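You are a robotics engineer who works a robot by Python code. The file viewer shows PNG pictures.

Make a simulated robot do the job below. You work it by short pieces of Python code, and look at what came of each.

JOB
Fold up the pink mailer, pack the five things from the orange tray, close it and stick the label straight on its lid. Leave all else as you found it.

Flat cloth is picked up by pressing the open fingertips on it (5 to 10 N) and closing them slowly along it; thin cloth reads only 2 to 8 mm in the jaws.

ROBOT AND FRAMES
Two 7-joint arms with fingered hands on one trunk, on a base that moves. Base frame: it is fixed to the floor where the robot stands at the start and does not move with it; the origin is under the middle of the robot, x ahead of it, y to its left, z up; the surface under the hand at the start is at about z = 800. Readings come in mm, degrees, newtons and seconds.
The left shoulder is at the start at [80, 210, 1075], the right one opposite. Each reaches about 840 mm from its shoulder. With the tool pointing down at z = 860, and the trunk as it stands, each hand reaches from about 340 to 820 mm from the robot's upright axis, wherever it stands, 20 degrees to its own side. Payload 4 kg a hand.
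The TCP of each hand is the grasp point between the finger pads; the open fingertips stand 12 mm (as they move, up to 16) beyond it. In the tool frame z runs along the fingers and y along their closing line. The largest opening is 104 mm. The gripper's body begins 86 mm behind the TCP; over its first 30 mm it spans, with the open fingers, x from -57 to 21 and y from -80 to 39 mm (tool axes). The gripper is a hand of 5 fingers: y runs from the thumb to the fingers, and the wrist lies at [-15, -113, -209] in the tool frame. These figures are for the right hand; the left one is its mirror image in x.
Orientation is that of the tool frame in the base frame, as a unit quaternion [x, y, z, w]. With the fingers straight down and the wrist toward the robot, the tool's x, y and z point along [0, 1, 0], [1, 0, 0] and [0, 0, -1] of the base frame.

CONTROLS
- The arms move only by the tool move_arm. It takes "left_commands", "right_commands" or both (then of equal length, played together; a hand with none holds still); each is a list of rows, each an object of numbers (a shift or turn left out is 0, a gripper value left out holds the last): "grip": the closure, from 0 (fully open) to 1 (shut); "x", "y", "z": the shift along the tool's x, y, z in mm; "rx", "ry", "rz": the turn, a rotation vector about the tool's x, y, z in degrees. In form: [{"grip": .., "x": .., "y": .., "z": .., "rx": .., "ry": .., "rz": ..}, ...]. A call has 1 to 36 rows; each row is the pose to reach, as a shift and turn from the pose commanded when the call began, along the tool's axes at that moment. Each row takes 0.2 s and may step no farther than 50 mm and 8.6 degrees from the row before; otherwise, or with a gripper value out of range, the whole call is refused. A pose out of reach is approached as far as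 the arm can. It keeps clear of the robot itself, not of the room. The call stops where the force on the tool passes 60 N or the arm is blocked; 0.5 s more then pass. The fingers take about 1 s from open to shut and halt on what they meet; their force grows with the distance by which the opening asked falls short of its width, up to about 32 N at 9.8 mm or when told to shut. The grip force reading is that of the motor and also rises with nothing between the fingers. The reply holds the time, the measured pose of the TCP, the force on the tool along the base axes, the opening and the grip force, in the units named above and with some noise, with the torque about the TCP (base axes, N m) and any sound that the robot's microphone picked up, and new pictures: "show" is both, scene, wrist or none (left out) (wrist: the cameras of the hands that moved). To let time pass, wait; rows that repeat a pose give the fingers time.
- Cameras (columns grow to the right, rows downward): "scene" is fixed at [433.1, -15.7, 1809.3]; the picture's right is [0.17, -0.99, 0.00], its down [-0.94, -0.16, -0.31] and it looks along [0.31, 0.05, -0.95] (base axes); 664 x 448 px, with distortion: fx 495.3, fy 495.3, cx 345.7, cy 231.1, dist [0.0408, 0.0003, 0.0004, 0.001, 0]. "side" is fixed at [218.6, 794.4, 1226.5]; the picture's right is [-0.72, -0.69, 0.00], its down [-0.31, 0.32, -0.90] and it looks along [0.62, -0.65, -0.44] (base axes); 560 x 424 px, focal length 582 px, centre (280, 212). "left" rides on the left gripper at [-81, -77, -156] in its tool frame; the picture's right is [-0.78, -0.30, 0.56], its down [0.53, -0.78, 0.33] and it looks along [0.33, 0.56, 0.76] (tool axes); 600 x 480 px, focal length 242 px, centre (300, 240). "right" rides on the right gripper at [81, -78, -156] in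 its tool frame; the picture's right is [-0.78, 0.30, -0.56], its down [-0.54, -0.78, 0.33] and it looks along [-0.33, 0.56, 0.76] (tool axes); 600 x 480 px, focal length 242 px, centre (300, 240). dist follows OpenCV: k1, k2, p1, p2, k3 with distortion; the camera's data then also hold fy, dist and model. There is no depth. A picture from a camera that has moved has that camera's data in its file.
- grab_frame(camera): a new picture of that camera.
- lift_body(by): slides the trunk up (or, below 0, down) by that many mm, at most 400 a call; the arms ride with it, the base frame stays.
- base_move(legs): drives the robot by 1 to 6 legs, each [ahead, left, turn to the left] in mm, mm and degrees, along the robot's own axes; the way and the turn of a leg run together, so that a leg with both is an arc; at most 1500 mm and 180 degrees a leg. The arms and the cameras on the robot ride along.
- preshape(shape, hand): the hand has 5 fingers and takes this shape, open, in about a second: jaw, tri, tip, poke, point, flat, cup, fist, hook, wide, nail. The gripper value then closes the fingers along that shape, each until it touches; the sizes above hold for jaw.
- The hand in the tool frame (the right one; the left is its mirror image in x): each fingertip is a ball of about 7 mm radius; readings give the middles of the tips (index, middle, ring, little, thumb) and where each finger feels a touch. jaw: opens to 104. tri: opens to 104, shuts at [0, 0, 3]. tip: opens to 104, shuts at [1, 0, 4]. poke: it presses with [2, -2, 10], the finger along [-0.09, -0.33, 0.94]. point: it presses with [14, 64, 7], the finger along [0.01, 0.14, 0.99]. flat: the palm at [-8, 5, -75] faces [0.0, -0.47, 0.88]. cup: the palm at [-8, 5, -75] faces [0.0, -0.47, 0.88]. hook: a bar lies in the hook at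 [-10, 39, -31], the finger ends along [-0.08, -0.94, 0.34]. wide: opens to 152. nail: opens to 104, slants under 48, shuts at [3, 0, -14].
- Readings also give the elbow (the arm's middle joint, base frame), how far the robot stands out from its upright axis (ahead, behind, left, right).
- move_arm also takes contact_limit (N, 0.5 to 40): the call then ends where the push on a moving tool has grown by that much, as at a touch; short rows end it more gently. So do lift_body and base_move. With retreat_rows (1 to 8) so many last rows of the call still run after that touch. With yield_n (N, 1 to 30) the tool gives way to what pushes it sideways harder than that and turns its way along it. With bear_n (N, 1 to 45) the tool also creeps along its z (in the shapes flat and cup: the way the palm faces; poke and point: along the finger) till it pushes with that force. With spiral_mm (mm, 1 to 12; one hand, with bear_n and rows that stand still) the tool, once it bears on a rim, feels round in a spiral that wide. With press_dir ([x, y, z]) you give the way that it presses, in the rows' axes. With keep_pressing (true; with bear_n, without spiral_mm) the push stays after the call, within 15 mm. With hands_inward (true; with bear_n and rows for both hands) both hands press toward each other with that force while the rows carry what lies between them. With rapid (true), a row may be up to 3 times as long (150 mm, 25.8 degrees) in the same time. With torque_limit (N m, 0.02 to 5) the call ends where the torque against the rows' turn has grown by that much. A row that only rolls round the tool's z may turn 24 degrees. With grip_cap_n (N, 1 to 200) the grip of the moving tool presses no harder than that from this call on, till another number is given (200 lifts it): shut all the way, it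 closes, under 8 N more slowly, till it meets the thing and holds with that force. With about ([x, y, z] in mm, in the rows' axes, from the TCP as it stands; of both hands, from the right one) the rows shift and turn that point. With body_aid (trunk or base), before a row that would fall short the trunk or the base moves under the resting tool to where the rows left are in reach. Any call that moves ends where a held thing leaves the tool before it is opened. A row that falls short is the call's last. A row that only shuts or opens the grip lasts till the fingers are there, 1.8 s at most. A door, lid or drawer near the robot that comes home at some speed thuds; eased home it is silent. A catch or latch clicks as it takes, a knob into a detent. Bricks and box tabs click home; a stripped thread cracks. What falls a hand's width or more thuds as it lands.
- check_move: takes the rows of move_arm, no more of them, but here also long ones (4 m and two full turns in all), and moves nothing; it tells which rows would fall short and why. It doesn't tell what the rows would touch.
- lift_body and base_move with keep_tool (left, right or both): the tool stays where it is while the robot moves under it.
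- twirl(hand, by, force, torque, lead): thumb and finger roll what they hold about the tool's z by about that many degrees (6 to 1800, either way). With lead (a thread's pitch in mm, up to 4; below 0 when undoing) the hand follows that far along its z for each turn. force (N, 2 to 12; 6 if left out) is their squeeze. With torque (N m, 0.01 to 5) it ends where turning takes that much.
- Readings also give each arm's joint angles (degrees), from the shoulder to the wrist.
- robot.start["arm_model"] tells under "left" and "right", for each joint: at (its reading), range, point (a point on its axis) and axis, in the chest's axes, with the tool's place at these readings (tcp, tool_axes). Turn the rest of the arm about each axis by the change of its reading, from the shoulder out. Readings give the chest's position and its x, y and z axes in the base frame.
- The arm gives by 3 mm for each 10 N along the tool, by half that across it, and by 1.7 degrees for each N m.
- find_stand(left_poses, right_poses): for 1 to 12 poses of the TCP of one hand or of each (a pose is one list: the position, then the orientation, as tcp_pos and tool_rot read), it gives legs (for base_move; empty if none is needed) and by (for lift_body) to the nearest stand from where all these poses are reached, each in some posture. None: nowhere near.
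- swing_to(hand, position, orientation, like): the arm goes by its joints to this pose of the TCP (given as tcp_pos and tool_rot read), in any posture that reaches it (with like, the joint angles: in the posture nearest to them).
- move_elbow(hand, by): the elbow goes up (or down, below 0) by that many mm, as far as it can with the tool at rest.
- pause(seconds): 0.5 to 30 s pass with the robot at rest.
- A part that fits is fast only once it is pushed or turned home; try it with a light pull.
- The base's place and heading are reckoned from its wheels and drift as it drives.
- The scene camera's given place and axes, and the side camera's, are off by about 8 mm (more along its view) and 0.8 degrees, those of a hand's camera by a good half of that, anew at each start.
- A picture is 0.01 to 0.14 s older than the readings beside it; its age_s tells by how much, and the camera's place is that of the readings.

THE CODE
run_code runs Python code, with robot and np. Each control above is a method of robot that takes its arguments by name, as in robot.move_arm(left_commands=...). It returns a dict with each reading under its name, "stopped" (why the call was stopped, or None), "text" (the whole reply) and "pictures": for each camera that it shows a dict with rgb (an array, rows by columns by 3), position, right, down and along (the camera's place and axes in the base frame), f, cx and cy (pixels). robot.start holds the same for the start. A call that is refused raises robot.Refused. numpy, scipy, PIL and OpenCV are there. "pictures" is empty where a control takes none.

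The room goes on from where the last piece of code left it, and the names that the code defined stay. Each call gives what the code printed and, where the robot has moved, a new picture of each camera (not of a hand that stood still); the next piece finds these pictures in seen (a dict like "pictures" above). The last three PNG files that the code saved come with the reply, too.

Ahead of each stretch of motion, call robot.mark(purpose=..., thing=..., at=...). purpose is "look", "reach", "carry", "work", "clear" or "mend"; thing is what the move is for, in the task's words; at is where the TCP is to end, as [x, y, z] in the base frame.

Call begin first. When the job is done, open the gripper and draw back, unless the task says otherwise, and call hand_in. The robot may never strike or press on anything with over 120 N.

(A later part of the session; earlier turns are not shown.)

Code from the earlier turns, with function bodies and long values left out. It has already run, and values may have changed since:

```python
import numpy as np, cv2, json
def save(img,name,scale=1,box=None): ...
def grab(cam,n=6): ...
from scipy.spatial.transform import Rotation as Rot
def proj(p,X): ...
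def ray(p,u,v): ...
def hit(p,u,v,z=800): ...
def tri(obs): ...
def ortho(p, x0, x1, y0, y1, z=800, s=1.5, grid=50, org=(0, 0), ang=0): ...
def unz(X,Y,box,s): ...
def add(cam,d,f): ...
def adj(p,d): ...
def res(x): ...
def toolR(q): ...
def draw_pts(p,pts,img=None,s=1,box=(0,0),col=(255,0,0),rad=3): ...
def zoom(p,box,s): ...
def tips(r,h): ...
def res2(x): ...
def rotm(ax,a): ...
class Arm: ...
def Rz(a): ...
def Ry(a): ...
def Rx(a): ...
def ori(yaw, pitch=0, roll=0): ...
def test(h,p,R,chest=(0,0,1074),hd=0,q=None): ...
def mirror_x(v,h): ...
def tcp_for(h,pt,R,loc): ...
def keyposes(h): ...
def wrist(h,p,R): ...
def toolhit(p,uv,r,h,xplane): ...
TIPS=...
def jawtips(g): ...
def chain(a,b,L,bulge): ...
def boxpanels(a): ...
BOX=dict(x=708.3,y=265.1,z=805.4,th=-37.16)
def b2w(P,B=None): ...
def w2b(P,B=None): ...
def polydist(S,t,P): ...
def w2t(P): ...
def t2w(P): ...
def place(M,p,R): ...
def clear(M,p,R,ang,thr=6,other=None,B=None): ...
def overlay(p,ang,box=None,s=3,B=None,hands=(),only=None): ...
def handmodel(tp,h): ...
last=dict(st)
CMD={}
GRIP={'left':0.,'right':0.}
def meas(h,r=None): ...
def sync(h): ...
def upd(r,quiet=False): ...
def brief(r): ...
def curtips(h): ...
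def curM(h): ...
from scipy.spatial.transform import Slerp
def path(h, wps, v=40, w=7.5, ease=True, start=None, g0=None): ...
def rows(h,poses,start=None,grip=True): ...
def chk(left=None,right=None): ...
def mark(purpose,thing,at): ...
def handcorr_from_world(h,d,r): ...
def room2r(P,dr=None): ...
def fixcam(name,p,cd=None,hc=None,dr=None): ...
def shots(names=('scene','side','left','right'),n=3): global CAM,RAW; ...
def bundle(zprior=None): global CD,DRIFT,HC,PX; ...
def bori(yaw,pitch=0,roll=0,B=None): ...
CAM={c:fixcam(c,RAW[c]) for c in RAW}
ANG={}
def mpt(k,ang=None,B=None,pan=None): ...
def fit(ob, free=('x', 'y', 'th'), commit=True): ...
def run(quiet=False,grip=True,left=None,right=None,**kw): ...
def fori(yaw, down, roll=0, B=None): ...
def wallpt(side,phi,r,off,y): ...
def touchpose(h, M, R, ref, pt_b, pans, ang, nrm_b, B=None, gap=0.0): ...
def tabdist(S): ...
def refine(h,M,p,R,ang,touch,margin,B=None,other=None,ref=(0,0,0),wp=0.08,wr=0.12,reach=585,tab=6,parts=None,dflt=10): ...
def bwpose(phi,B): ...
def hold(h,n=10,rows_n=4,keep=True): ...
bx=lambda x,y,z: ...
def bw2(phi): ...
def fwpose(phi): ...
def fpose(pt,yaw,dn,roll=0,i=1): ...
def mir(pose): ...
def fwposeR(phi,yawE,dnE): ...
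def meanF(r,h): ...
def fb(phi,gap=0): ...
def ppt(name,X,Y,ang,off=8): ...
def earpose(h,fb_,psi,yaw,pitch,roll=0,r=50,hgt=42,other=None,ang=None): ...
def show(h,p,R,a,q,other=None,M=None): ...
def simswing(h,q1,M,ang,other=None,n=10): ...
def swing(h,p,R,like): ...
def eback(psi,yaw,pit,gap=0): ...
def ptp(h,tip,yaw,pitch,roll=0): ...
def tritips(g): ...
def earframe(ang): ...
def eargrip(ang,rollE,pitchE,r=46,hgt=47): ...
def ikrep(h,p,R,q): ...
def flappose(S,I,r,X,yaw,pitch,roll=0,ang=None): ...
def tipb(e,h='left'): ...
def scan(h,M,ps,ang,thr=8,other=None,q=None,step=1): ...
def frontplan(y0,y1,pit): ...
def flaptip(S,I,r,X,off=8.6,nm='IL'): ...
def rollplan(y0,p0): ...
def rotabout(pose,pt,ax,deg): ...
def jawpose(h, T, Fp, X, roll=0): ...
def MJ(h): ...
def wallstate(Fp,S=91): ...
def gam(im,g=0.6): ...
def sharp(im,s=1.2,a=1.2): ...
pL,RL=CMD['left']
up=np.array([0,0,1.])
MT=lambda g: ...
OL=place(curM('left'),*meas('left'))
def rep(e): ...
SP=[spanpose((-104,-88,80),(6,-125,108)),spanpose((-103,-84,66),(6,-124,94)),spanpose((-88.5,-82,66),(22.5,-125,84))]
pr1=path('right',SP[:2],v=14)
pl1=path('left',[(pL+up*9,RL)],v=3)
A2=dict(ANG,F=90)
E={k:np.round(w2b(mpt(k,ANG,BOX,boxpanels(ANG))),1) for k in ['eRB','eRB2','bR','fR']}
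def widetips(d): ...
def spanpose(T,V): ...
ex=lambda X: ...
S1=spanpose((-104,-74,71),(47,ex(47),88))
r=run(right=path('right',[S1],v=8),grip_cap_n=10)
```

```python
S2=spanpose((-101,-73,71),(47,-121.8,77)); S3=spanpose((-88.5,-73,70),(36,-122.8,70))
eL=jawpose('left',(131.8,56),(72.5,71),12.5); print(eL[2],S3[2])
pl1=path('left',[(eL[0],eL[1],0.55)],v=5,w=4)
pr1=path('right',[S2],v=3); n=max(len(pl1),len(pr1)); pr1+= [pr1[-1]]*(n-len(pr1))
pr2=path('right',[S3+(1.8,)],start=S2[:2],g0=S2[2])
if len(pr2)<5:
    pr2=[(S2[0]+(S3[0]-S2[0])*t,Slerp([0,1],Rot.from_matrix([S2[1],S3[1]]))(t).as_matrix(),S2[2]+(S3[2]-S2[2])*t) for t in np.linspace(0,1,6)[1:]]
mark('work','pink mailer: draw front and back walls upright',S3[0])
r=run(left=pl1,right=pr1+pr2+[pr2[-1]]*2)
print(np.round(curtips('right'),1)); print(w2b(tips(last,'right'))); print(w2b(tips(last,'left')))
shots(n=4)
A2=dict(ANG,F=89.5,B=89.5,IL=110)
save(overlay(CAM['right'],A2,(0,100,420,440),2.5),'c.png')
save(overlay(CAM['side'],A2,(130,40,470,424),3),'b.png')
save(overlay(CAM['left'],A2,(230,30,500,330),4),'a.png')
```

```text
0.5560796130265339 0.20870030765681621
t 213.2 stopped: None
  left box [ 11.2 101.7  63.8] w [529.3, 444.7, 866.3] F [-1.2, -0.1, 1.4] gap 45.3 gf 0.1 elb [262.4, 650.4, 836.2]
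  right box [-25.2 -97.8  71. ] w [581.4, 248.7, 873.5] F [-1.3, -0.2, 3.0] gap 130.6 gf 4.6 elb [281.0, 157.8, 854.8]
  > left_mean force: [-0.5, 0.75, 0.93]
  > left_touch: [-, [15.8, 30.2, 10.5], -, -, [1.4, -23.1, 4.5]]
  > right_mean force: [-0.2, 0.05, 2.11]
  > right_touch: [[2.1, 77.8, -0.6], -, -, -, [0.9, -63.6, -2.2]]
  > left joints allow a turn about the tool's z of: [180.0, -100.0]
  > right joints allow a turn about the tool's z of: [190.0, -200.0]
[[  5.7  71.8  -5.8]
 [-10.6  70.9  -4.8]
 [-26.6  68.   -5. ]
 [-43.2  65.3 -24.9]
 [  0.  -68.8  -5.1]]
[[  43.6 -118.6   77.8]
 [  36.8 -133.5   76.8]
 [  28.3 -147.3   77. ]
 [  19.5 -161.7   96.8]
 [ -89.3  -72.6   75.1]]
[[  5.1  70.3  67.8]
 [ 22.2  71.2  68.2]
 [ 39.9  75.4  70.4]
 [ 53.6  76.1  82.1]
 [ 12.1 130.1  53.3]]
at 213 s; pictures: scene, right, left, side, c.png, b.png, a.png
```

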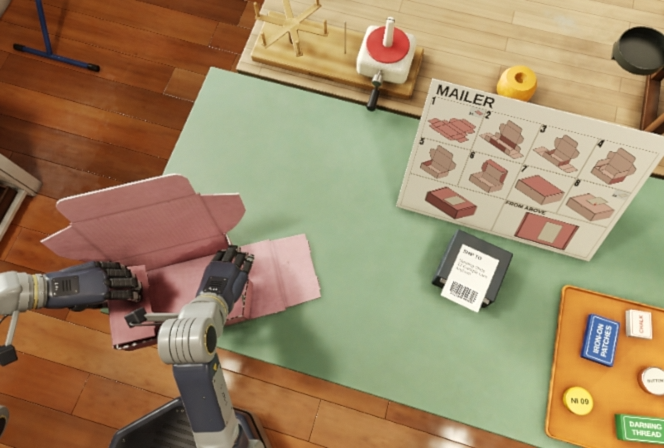

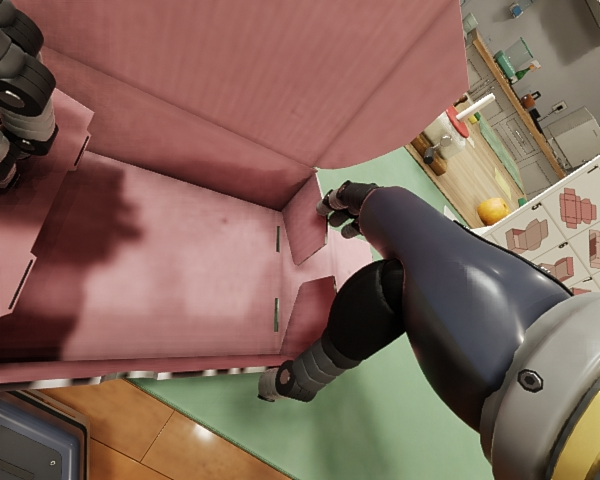

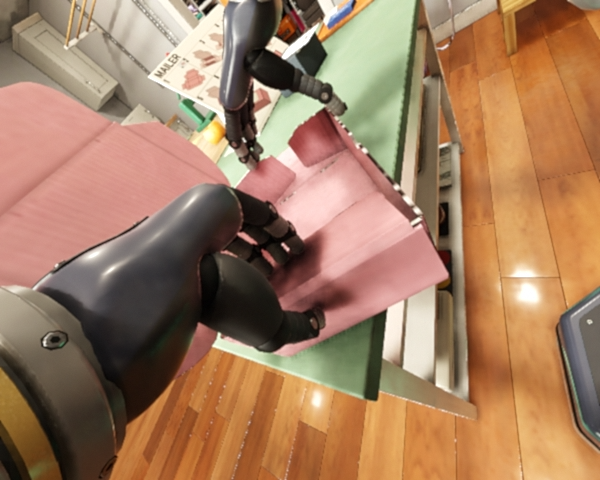

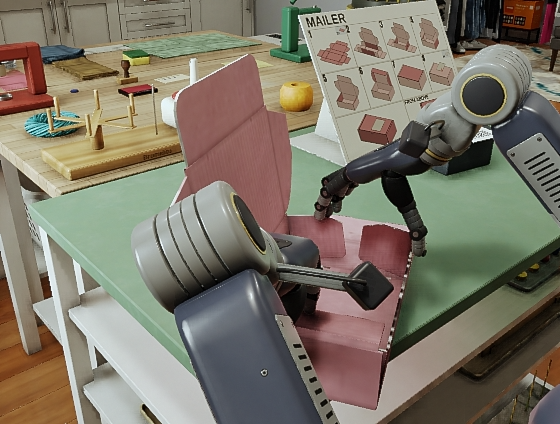

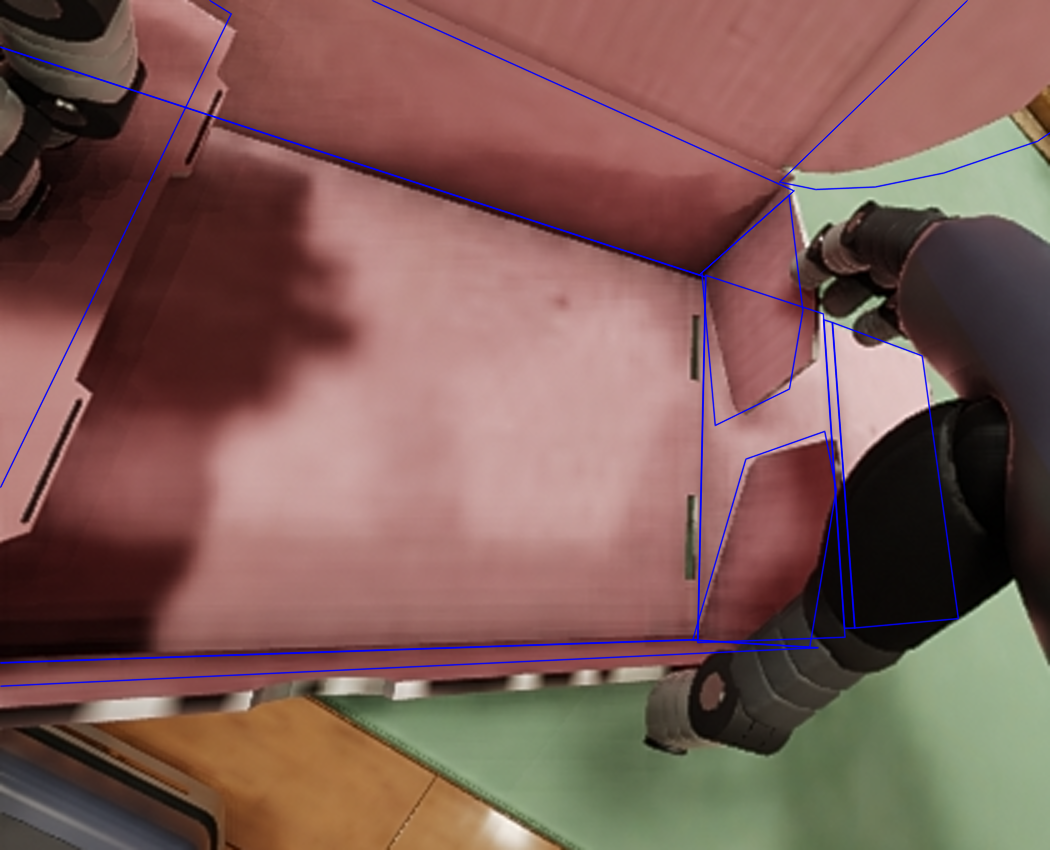

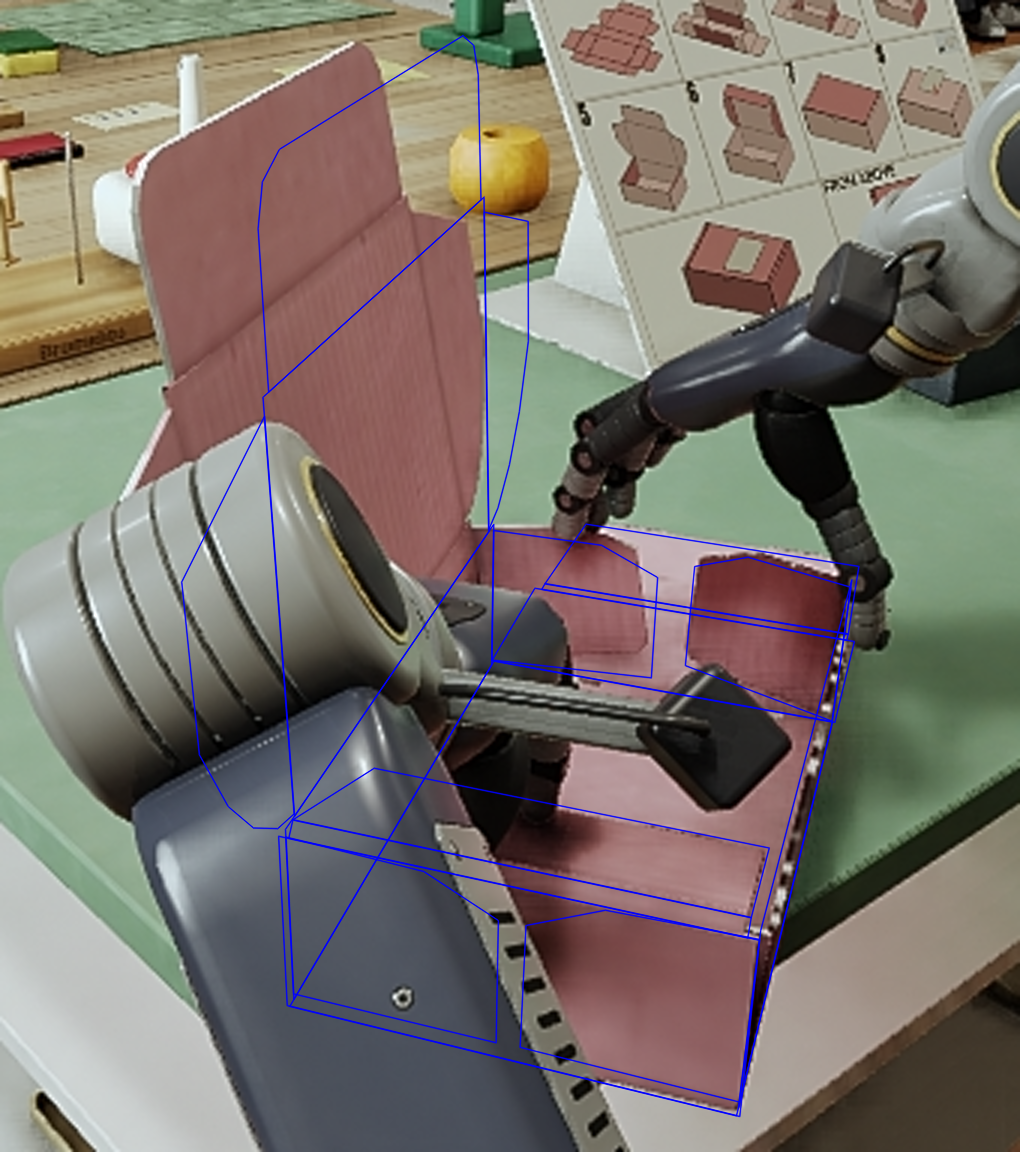

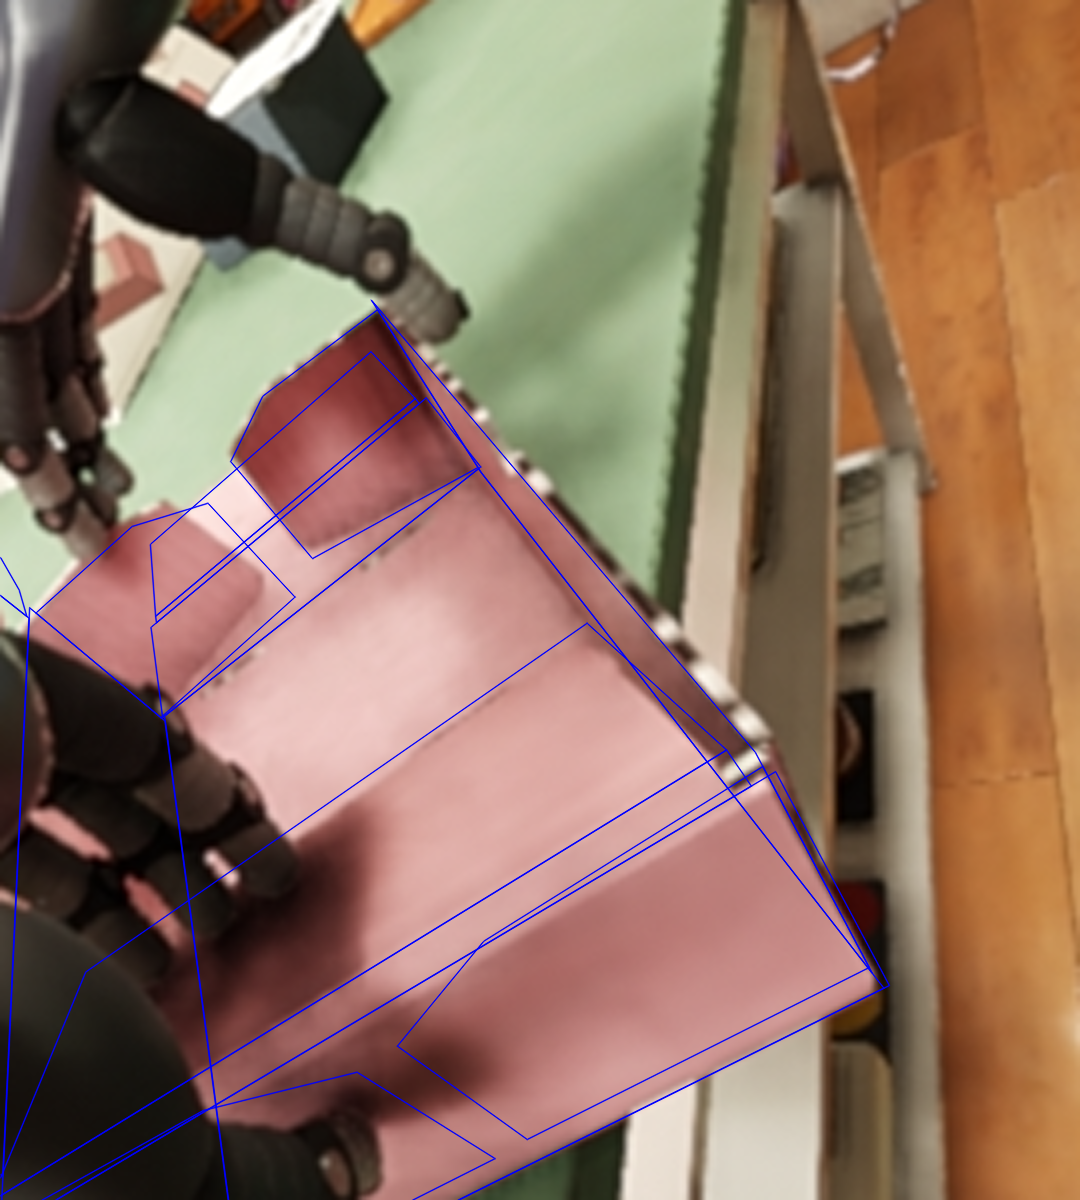

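```python
p,R=CMD['right']; Tw=tips(last,'right')[4]
p1,R1=rotabout((p,R),Tw,R[:,0],0)
# pitch the fingers down about the thumb by 1.3 deg
cand=[rotabout((p,R),Tw,R[:,0],s*1.3) for s in (1,-1)]
tp=curtips('right')*[1,1,1]
p1,R1=min(cand,key=lambda e:(e[0]+e[1]@tp[0])[2]); p1=p1+np.array([0,0,-6.5])
r=run(right=[(p+(p1-p)*t,Slerp([0,1],Rot.from_matrix([R,R1]))(t).as_matrix(),None) for t in (0.25,0.5,0.75,1,1,1)],grip=False)
print(np.round(curtips('right'),1)); print(w2b(tips(last,'right')))
shots(n=4)
A2=dict(ANG,F=89.5,B=89.5,IL=110)
save(overlay(CAM['right'],A2,(0,100,420,440),2.5),'c.png')
save(overlay(CAM['side'],A2,(130,40,470,424),3),'b.png')
save(overlay(CAM['left'],A2,(230,30,500,330),4),'a.png')
```

```text
t 214.9 stopped: None
  left box [ 10.9 101.9  63.9] w [529.0, 444.7, 866.4] F [-0.4, 0.4, 0.7] gap 44.8 gf 0.1 elb [262.4, 650.4, 836.2]
  right box [-24.6 -97.5  67.7] w [581.8, 249.2, 870.2] F [-1.7, -0.6, 10.2] gap 117.6 gf 2.7 elb [277.7, 158.7, 851.7]
  > left_mean force: [-0.74, 0.31, 0.32]
  > left_touch: [-, [10.4, 29.4, 11.2], -, -, [1.3, -21.0, 3.8]]
  > right_mean force: [-2.05, -0.52, 10.12]
  > right_touch: [[3.0, 73.6, 1.1], [-5.6, 63.9, 4.3], -, -, [2.9, -51.8, -0.3]]
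  > right joints allow a turn about the tool's z of: [180.0, -200.0]
[[  5.4  68.1  -2.6]
 [-11.   64.1  -0.1]
 [-27.5  62.1  -1.4]
 [-42.5  58.2 -20.2]
 [ -0.2 -58.9   0.4]]
[[  40.7 -117.1   71.2]
 [  31.1 -131.    68.6]
 [  23.2 -145.6   69.8]
 [  13.9 -158.2   88.5]
 [ -79.6  -76.3   66.5]]
at 215 s; pictures: scene, right, side, c.png, b.png, a.png
```

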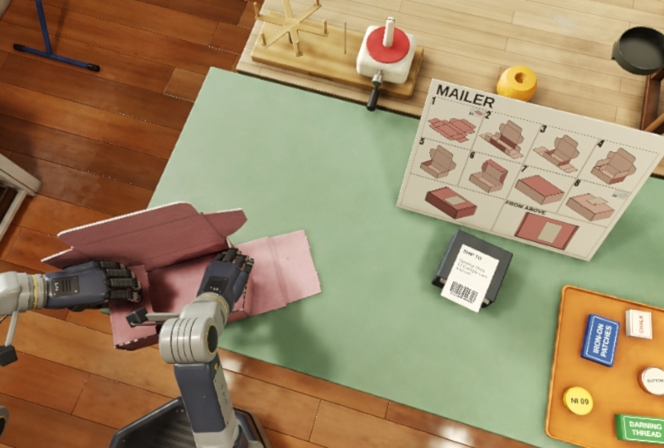

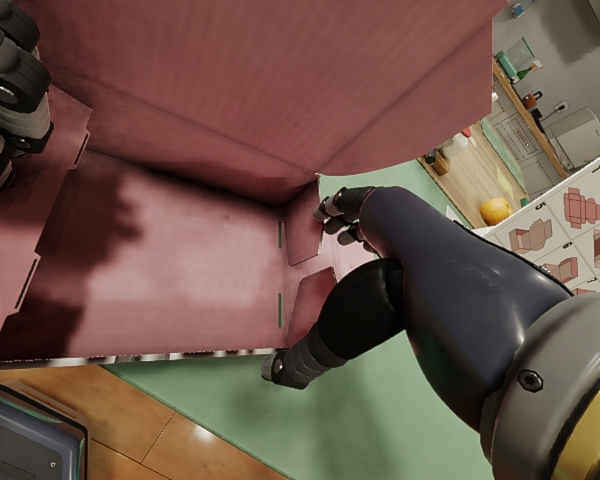

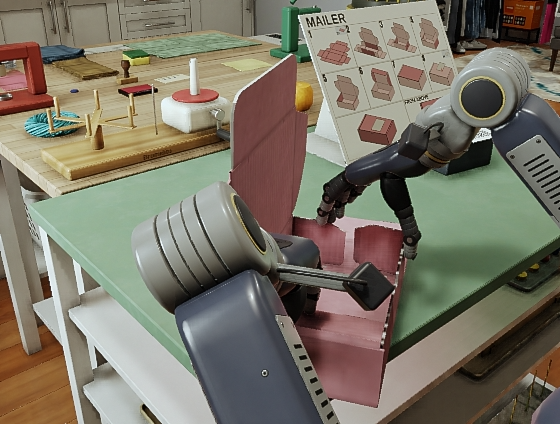

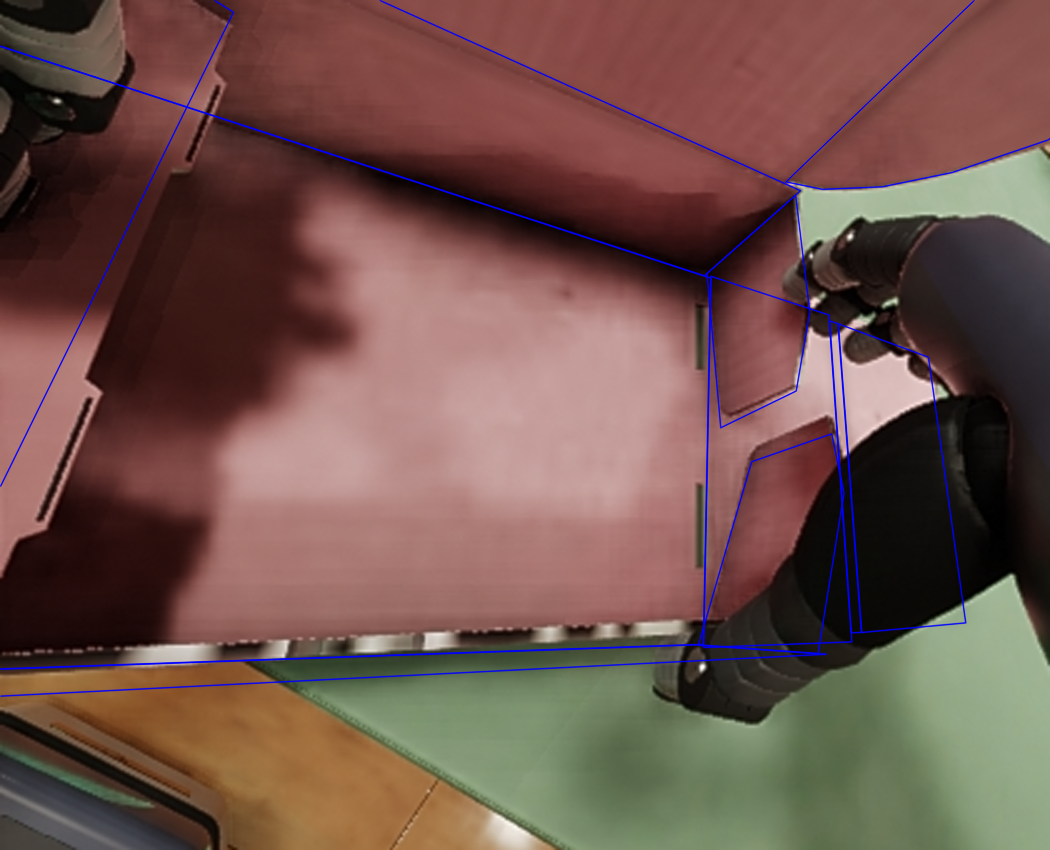

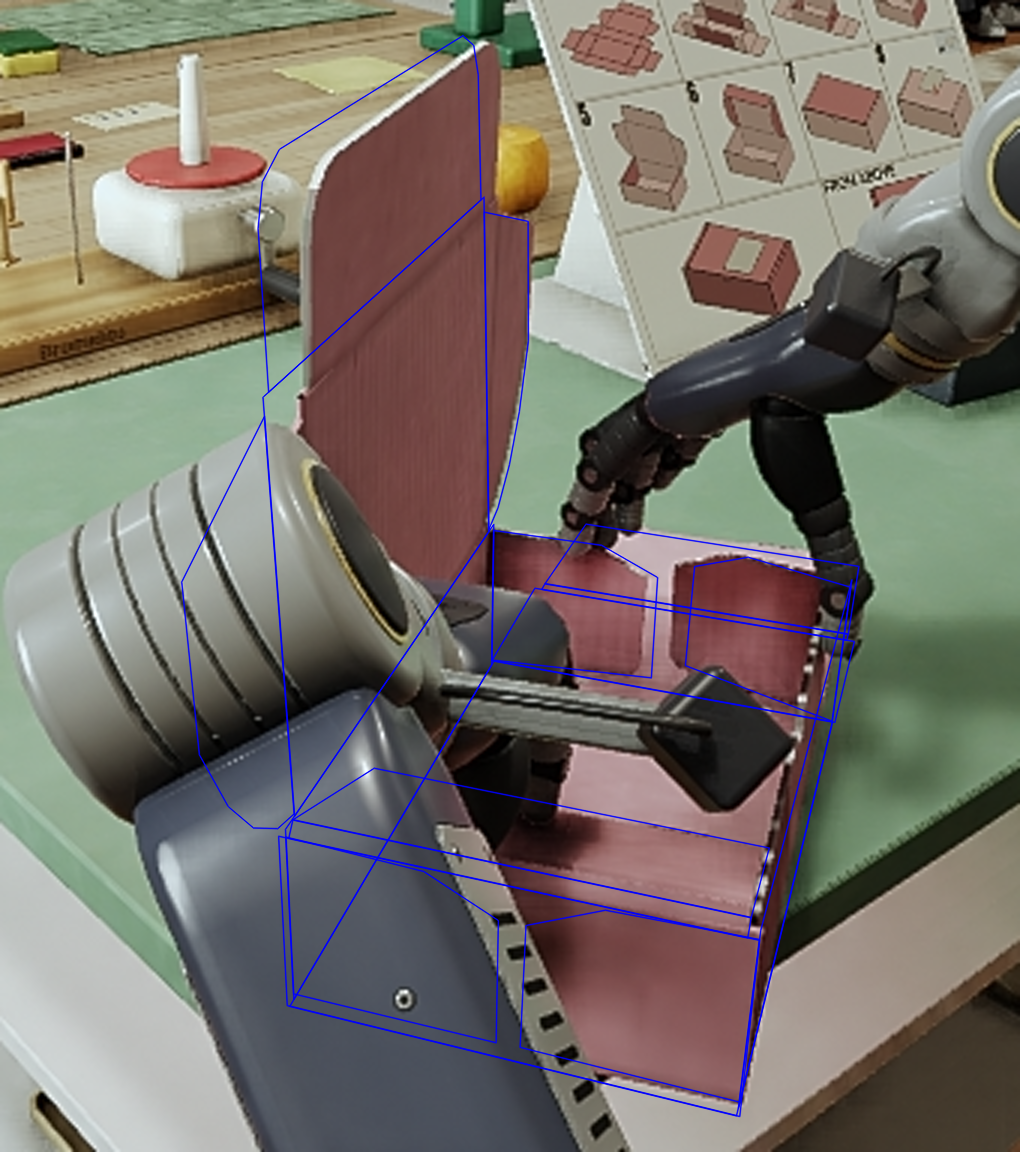

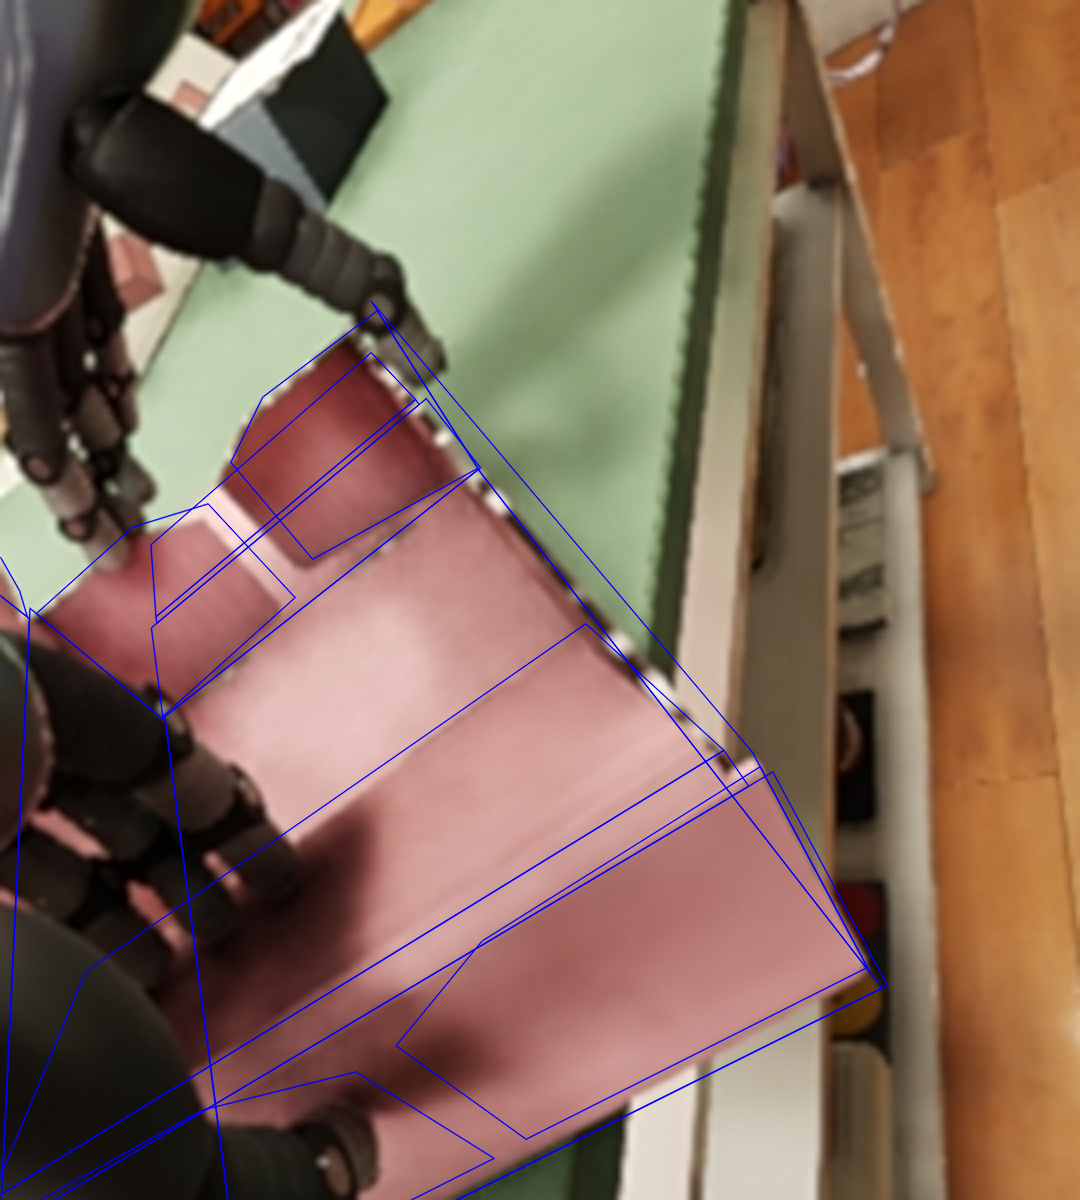

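```python
ANG.update(F=92,B=91.5,IL=110,pL=45,eBR=80)
fit([('right',(0,100,420,440),2.5,{'sRB':(699,337),'sRF':(699,526),'bR':(797,189),'eRB':(797,386),'eRF':(830,418),'iLB':(231,24)}),
     ('scene',(0,0,664,448),1,{'wR':(243,209),'wL':(41,260),'iRB':(303,230),'iRF':(320,291)}),
     ('side',(130,40,470,424),3,{'aLF':(741,1101),'oLF':(760,931),'lidL':(300,396),'lidR':(489,200)}),
     ('left',(230,30,500,330),4,{'aLF':(876,968),'oLF':(768,762),'fR':(350,338)})],free=('x','y','th','B','lid','eBR','eFR','F','SL','IL'))
print(w2b(tips(last,'left'))); print(w2t(b2w([[0,117,0],[15,117,0],[15,80,0]])))
save(overlay(CAM['right'],ANG,(0,100,420,440),2.5),'c.png')
save(overlay(CAM['scene'],ANG,(20,170,330,370),4),'b.png')
save(overlay(CAM['left'],ANG,(200,90,500,400),3.5),'a.png')
```

```text
{'x': 565.8, 'y': 346.5, 'th': 26.3, 'B': 91.7, 'lid': -0.8, 'eBR': 83.6, 'eFR': 66.4, 'F': 97.3, 'SL': 88.4, 'IL': 115.5} res {'ri:bR': (2.1, -0.6), 'sc:wR': (-2.3, -0.5), 'sc:wL': (-2.0, 2.2), 'sc:iRF': (0.6, 2.3), 'si:lidL': (-1.6, 1.1), 'si:lidR': (2.9, -0.9), 'le:oLF': (-2.1, -1.3), 'le:fR': (-4.4, -1.6)}
[[  3.9  75.   67.8]
 [ 20.3  74.2  68.7]
 [ 38.7  77.5  70.6]
 [ 52.4  77.9  82.3]
 [ 10.7 131.5  53.7]]
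[[12.8 55.4  1.7]
 [25.5 47.4  1.7]
 [45.2 78.7  1.7]]
at 215 s; pictures: c.png, b.png, a.png
```

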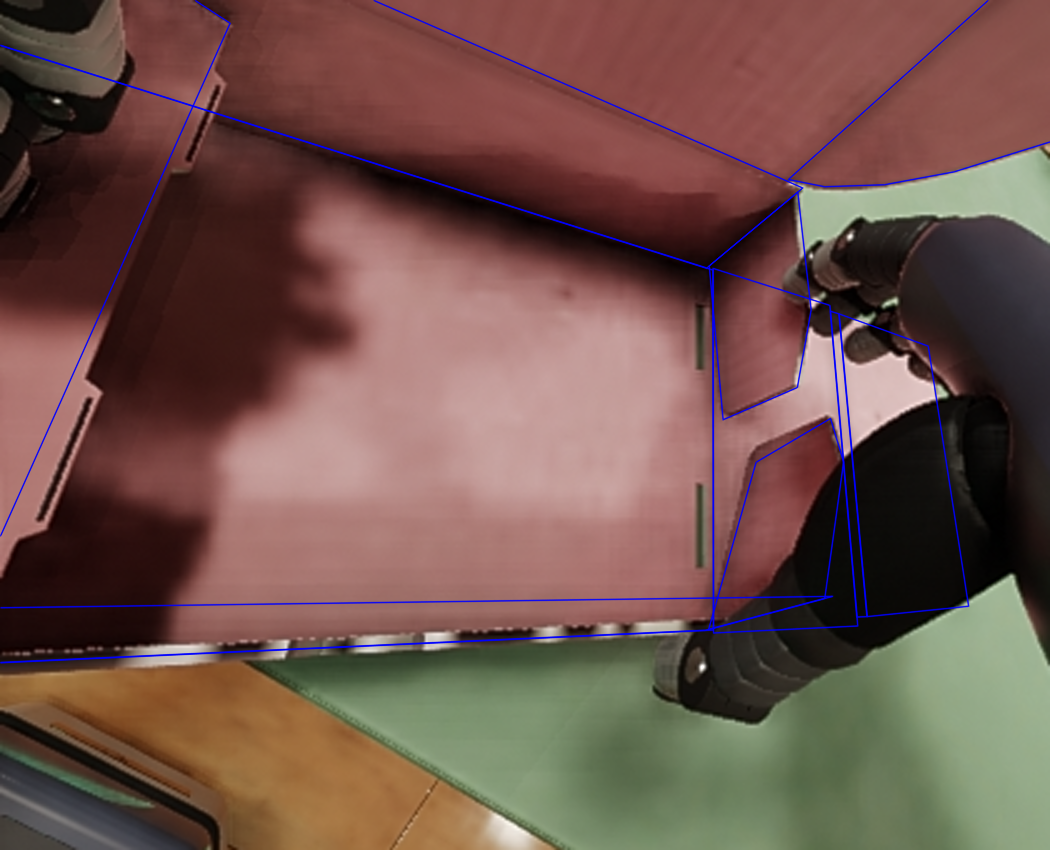

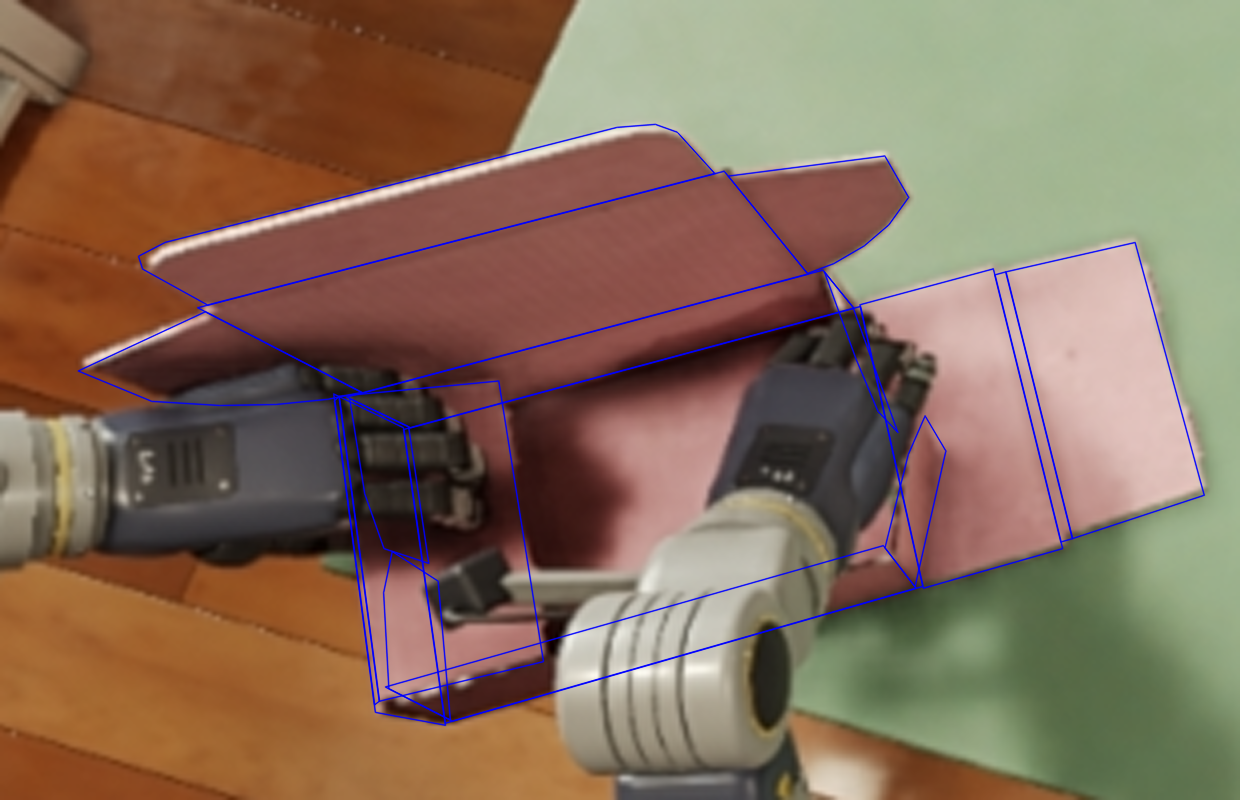

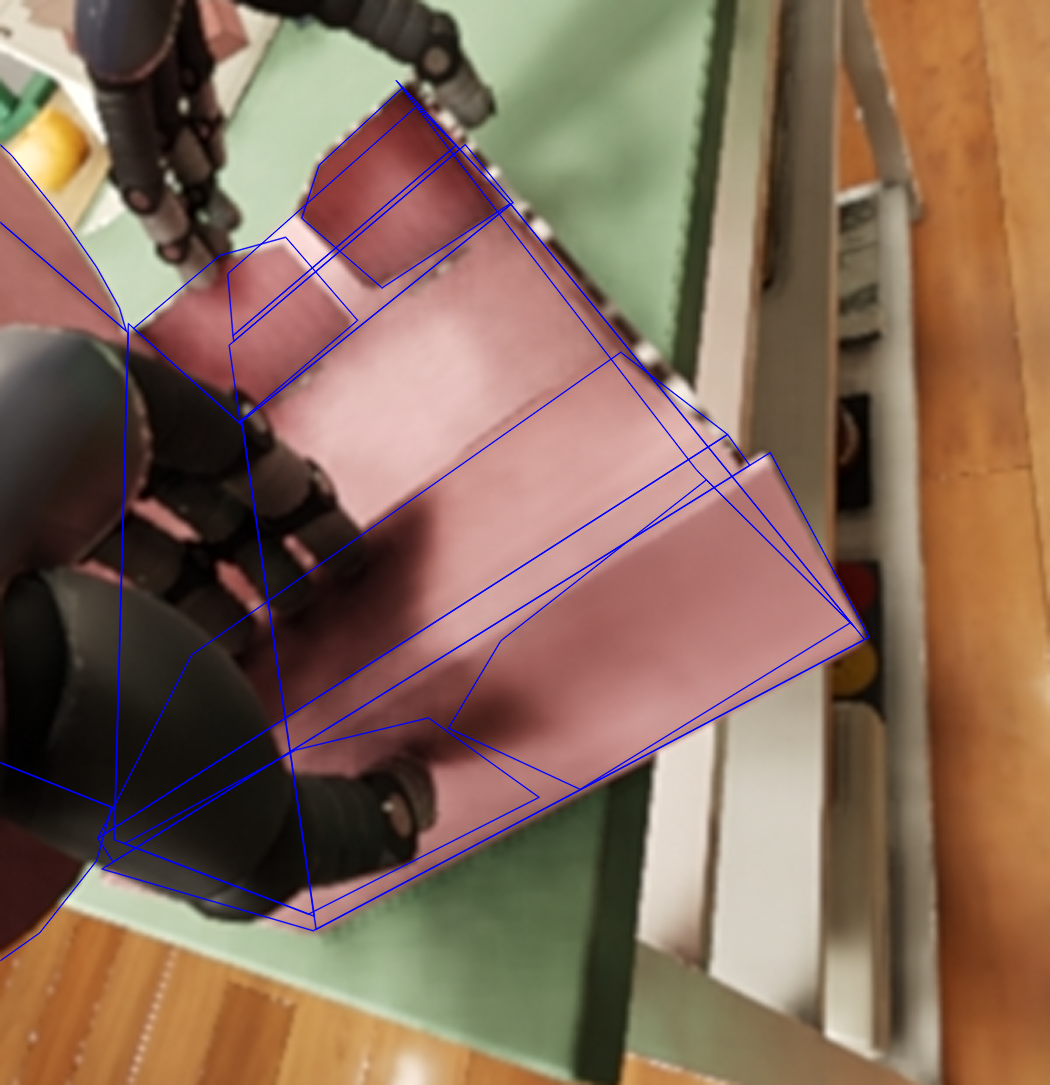

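```python
ANG.update(F=92,eFR=71,eBR=82)
JW5=[((131.5,48),(80,48)),((131.3,40),(89,36)),((131.2,35),(97,31))]
JP5=[jawpose('left',T,Fp,9) for T,Fp in JW5]; print([round(e[2],2) for e in JP5])
sync('left')
ps=path('left',JP5,v=6,w=4)
p,R=CMD['right']; g=GRIP['right']; print(g)
r=run(right=[(p,R,g-0.034)]*2,quiet=True); print(r['right_finger_gap'],r['right_force'])
mark('work','pink mailer: roll the left inner wall down',JP5[-1][0])
r=run(left=ps,contact_limit=20)
print(np.round(curtips('left'),1)); print(w2b(tips(last,'left'))); print(last['left_ft_torque'])
shots(n=4)
A2=dict(ANG,F=91,SL=90,IL=167,pL=78)
save(overlay(CAM['right'],None,(0,100,420,440),2.5),'c.png')
save(overlay(CAM['side'],None,(130,40,470,424),3),'b.png')
save(overlay(CAM['left'],A2,(200,60,500,400),3.2),'a.png')
```

```text
[0.65, 0.74, 0.81]
0.2087003076568162
124.7 [0.3, -0.7, 0.2]
t 218.8 stopped: None
  left box [  9.2 114.   37.5] w [523.5, 452.7, 840.0] F [-2.5, 2.2, 3.7] gap 23.1 gf 14.4 elb [311.2, 656.7, 856.5]
  right box [-27.1 -94.6  68.8] w [583.5, 249.7, 871.3] F [-0.6, 0.2, -0.4] gap 124.2 gf 0.0 elb [278.3, 156.3, 851.8]
  > left_touch: [[-6.5, 9.1, 3.0], -, -, -, [-1.3, -3.8, -0.7]]
  > left joints allow a turn about the tool's z of: [180.0, -80.0]
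[[  5.1  13.8   2.3]
 [-11.3  17.4   2.3]
 [-28.   15.7  -0.1]
 [-43.   18.  -12. ]
 [ -0.   -8.9   0.7]]
[[  4.1 100.5  33.6]
 [ 20.6  97.   33.2]
 [ 37.2  98.5  35.9]
 [ 52.2  94.8  47.4]
 [  9.2 122.9  37.8]]
[-0.01, 0.0, 0.0]
at 219 s; pictures: scene, right, left, side, c.png, b.png, a.png
```

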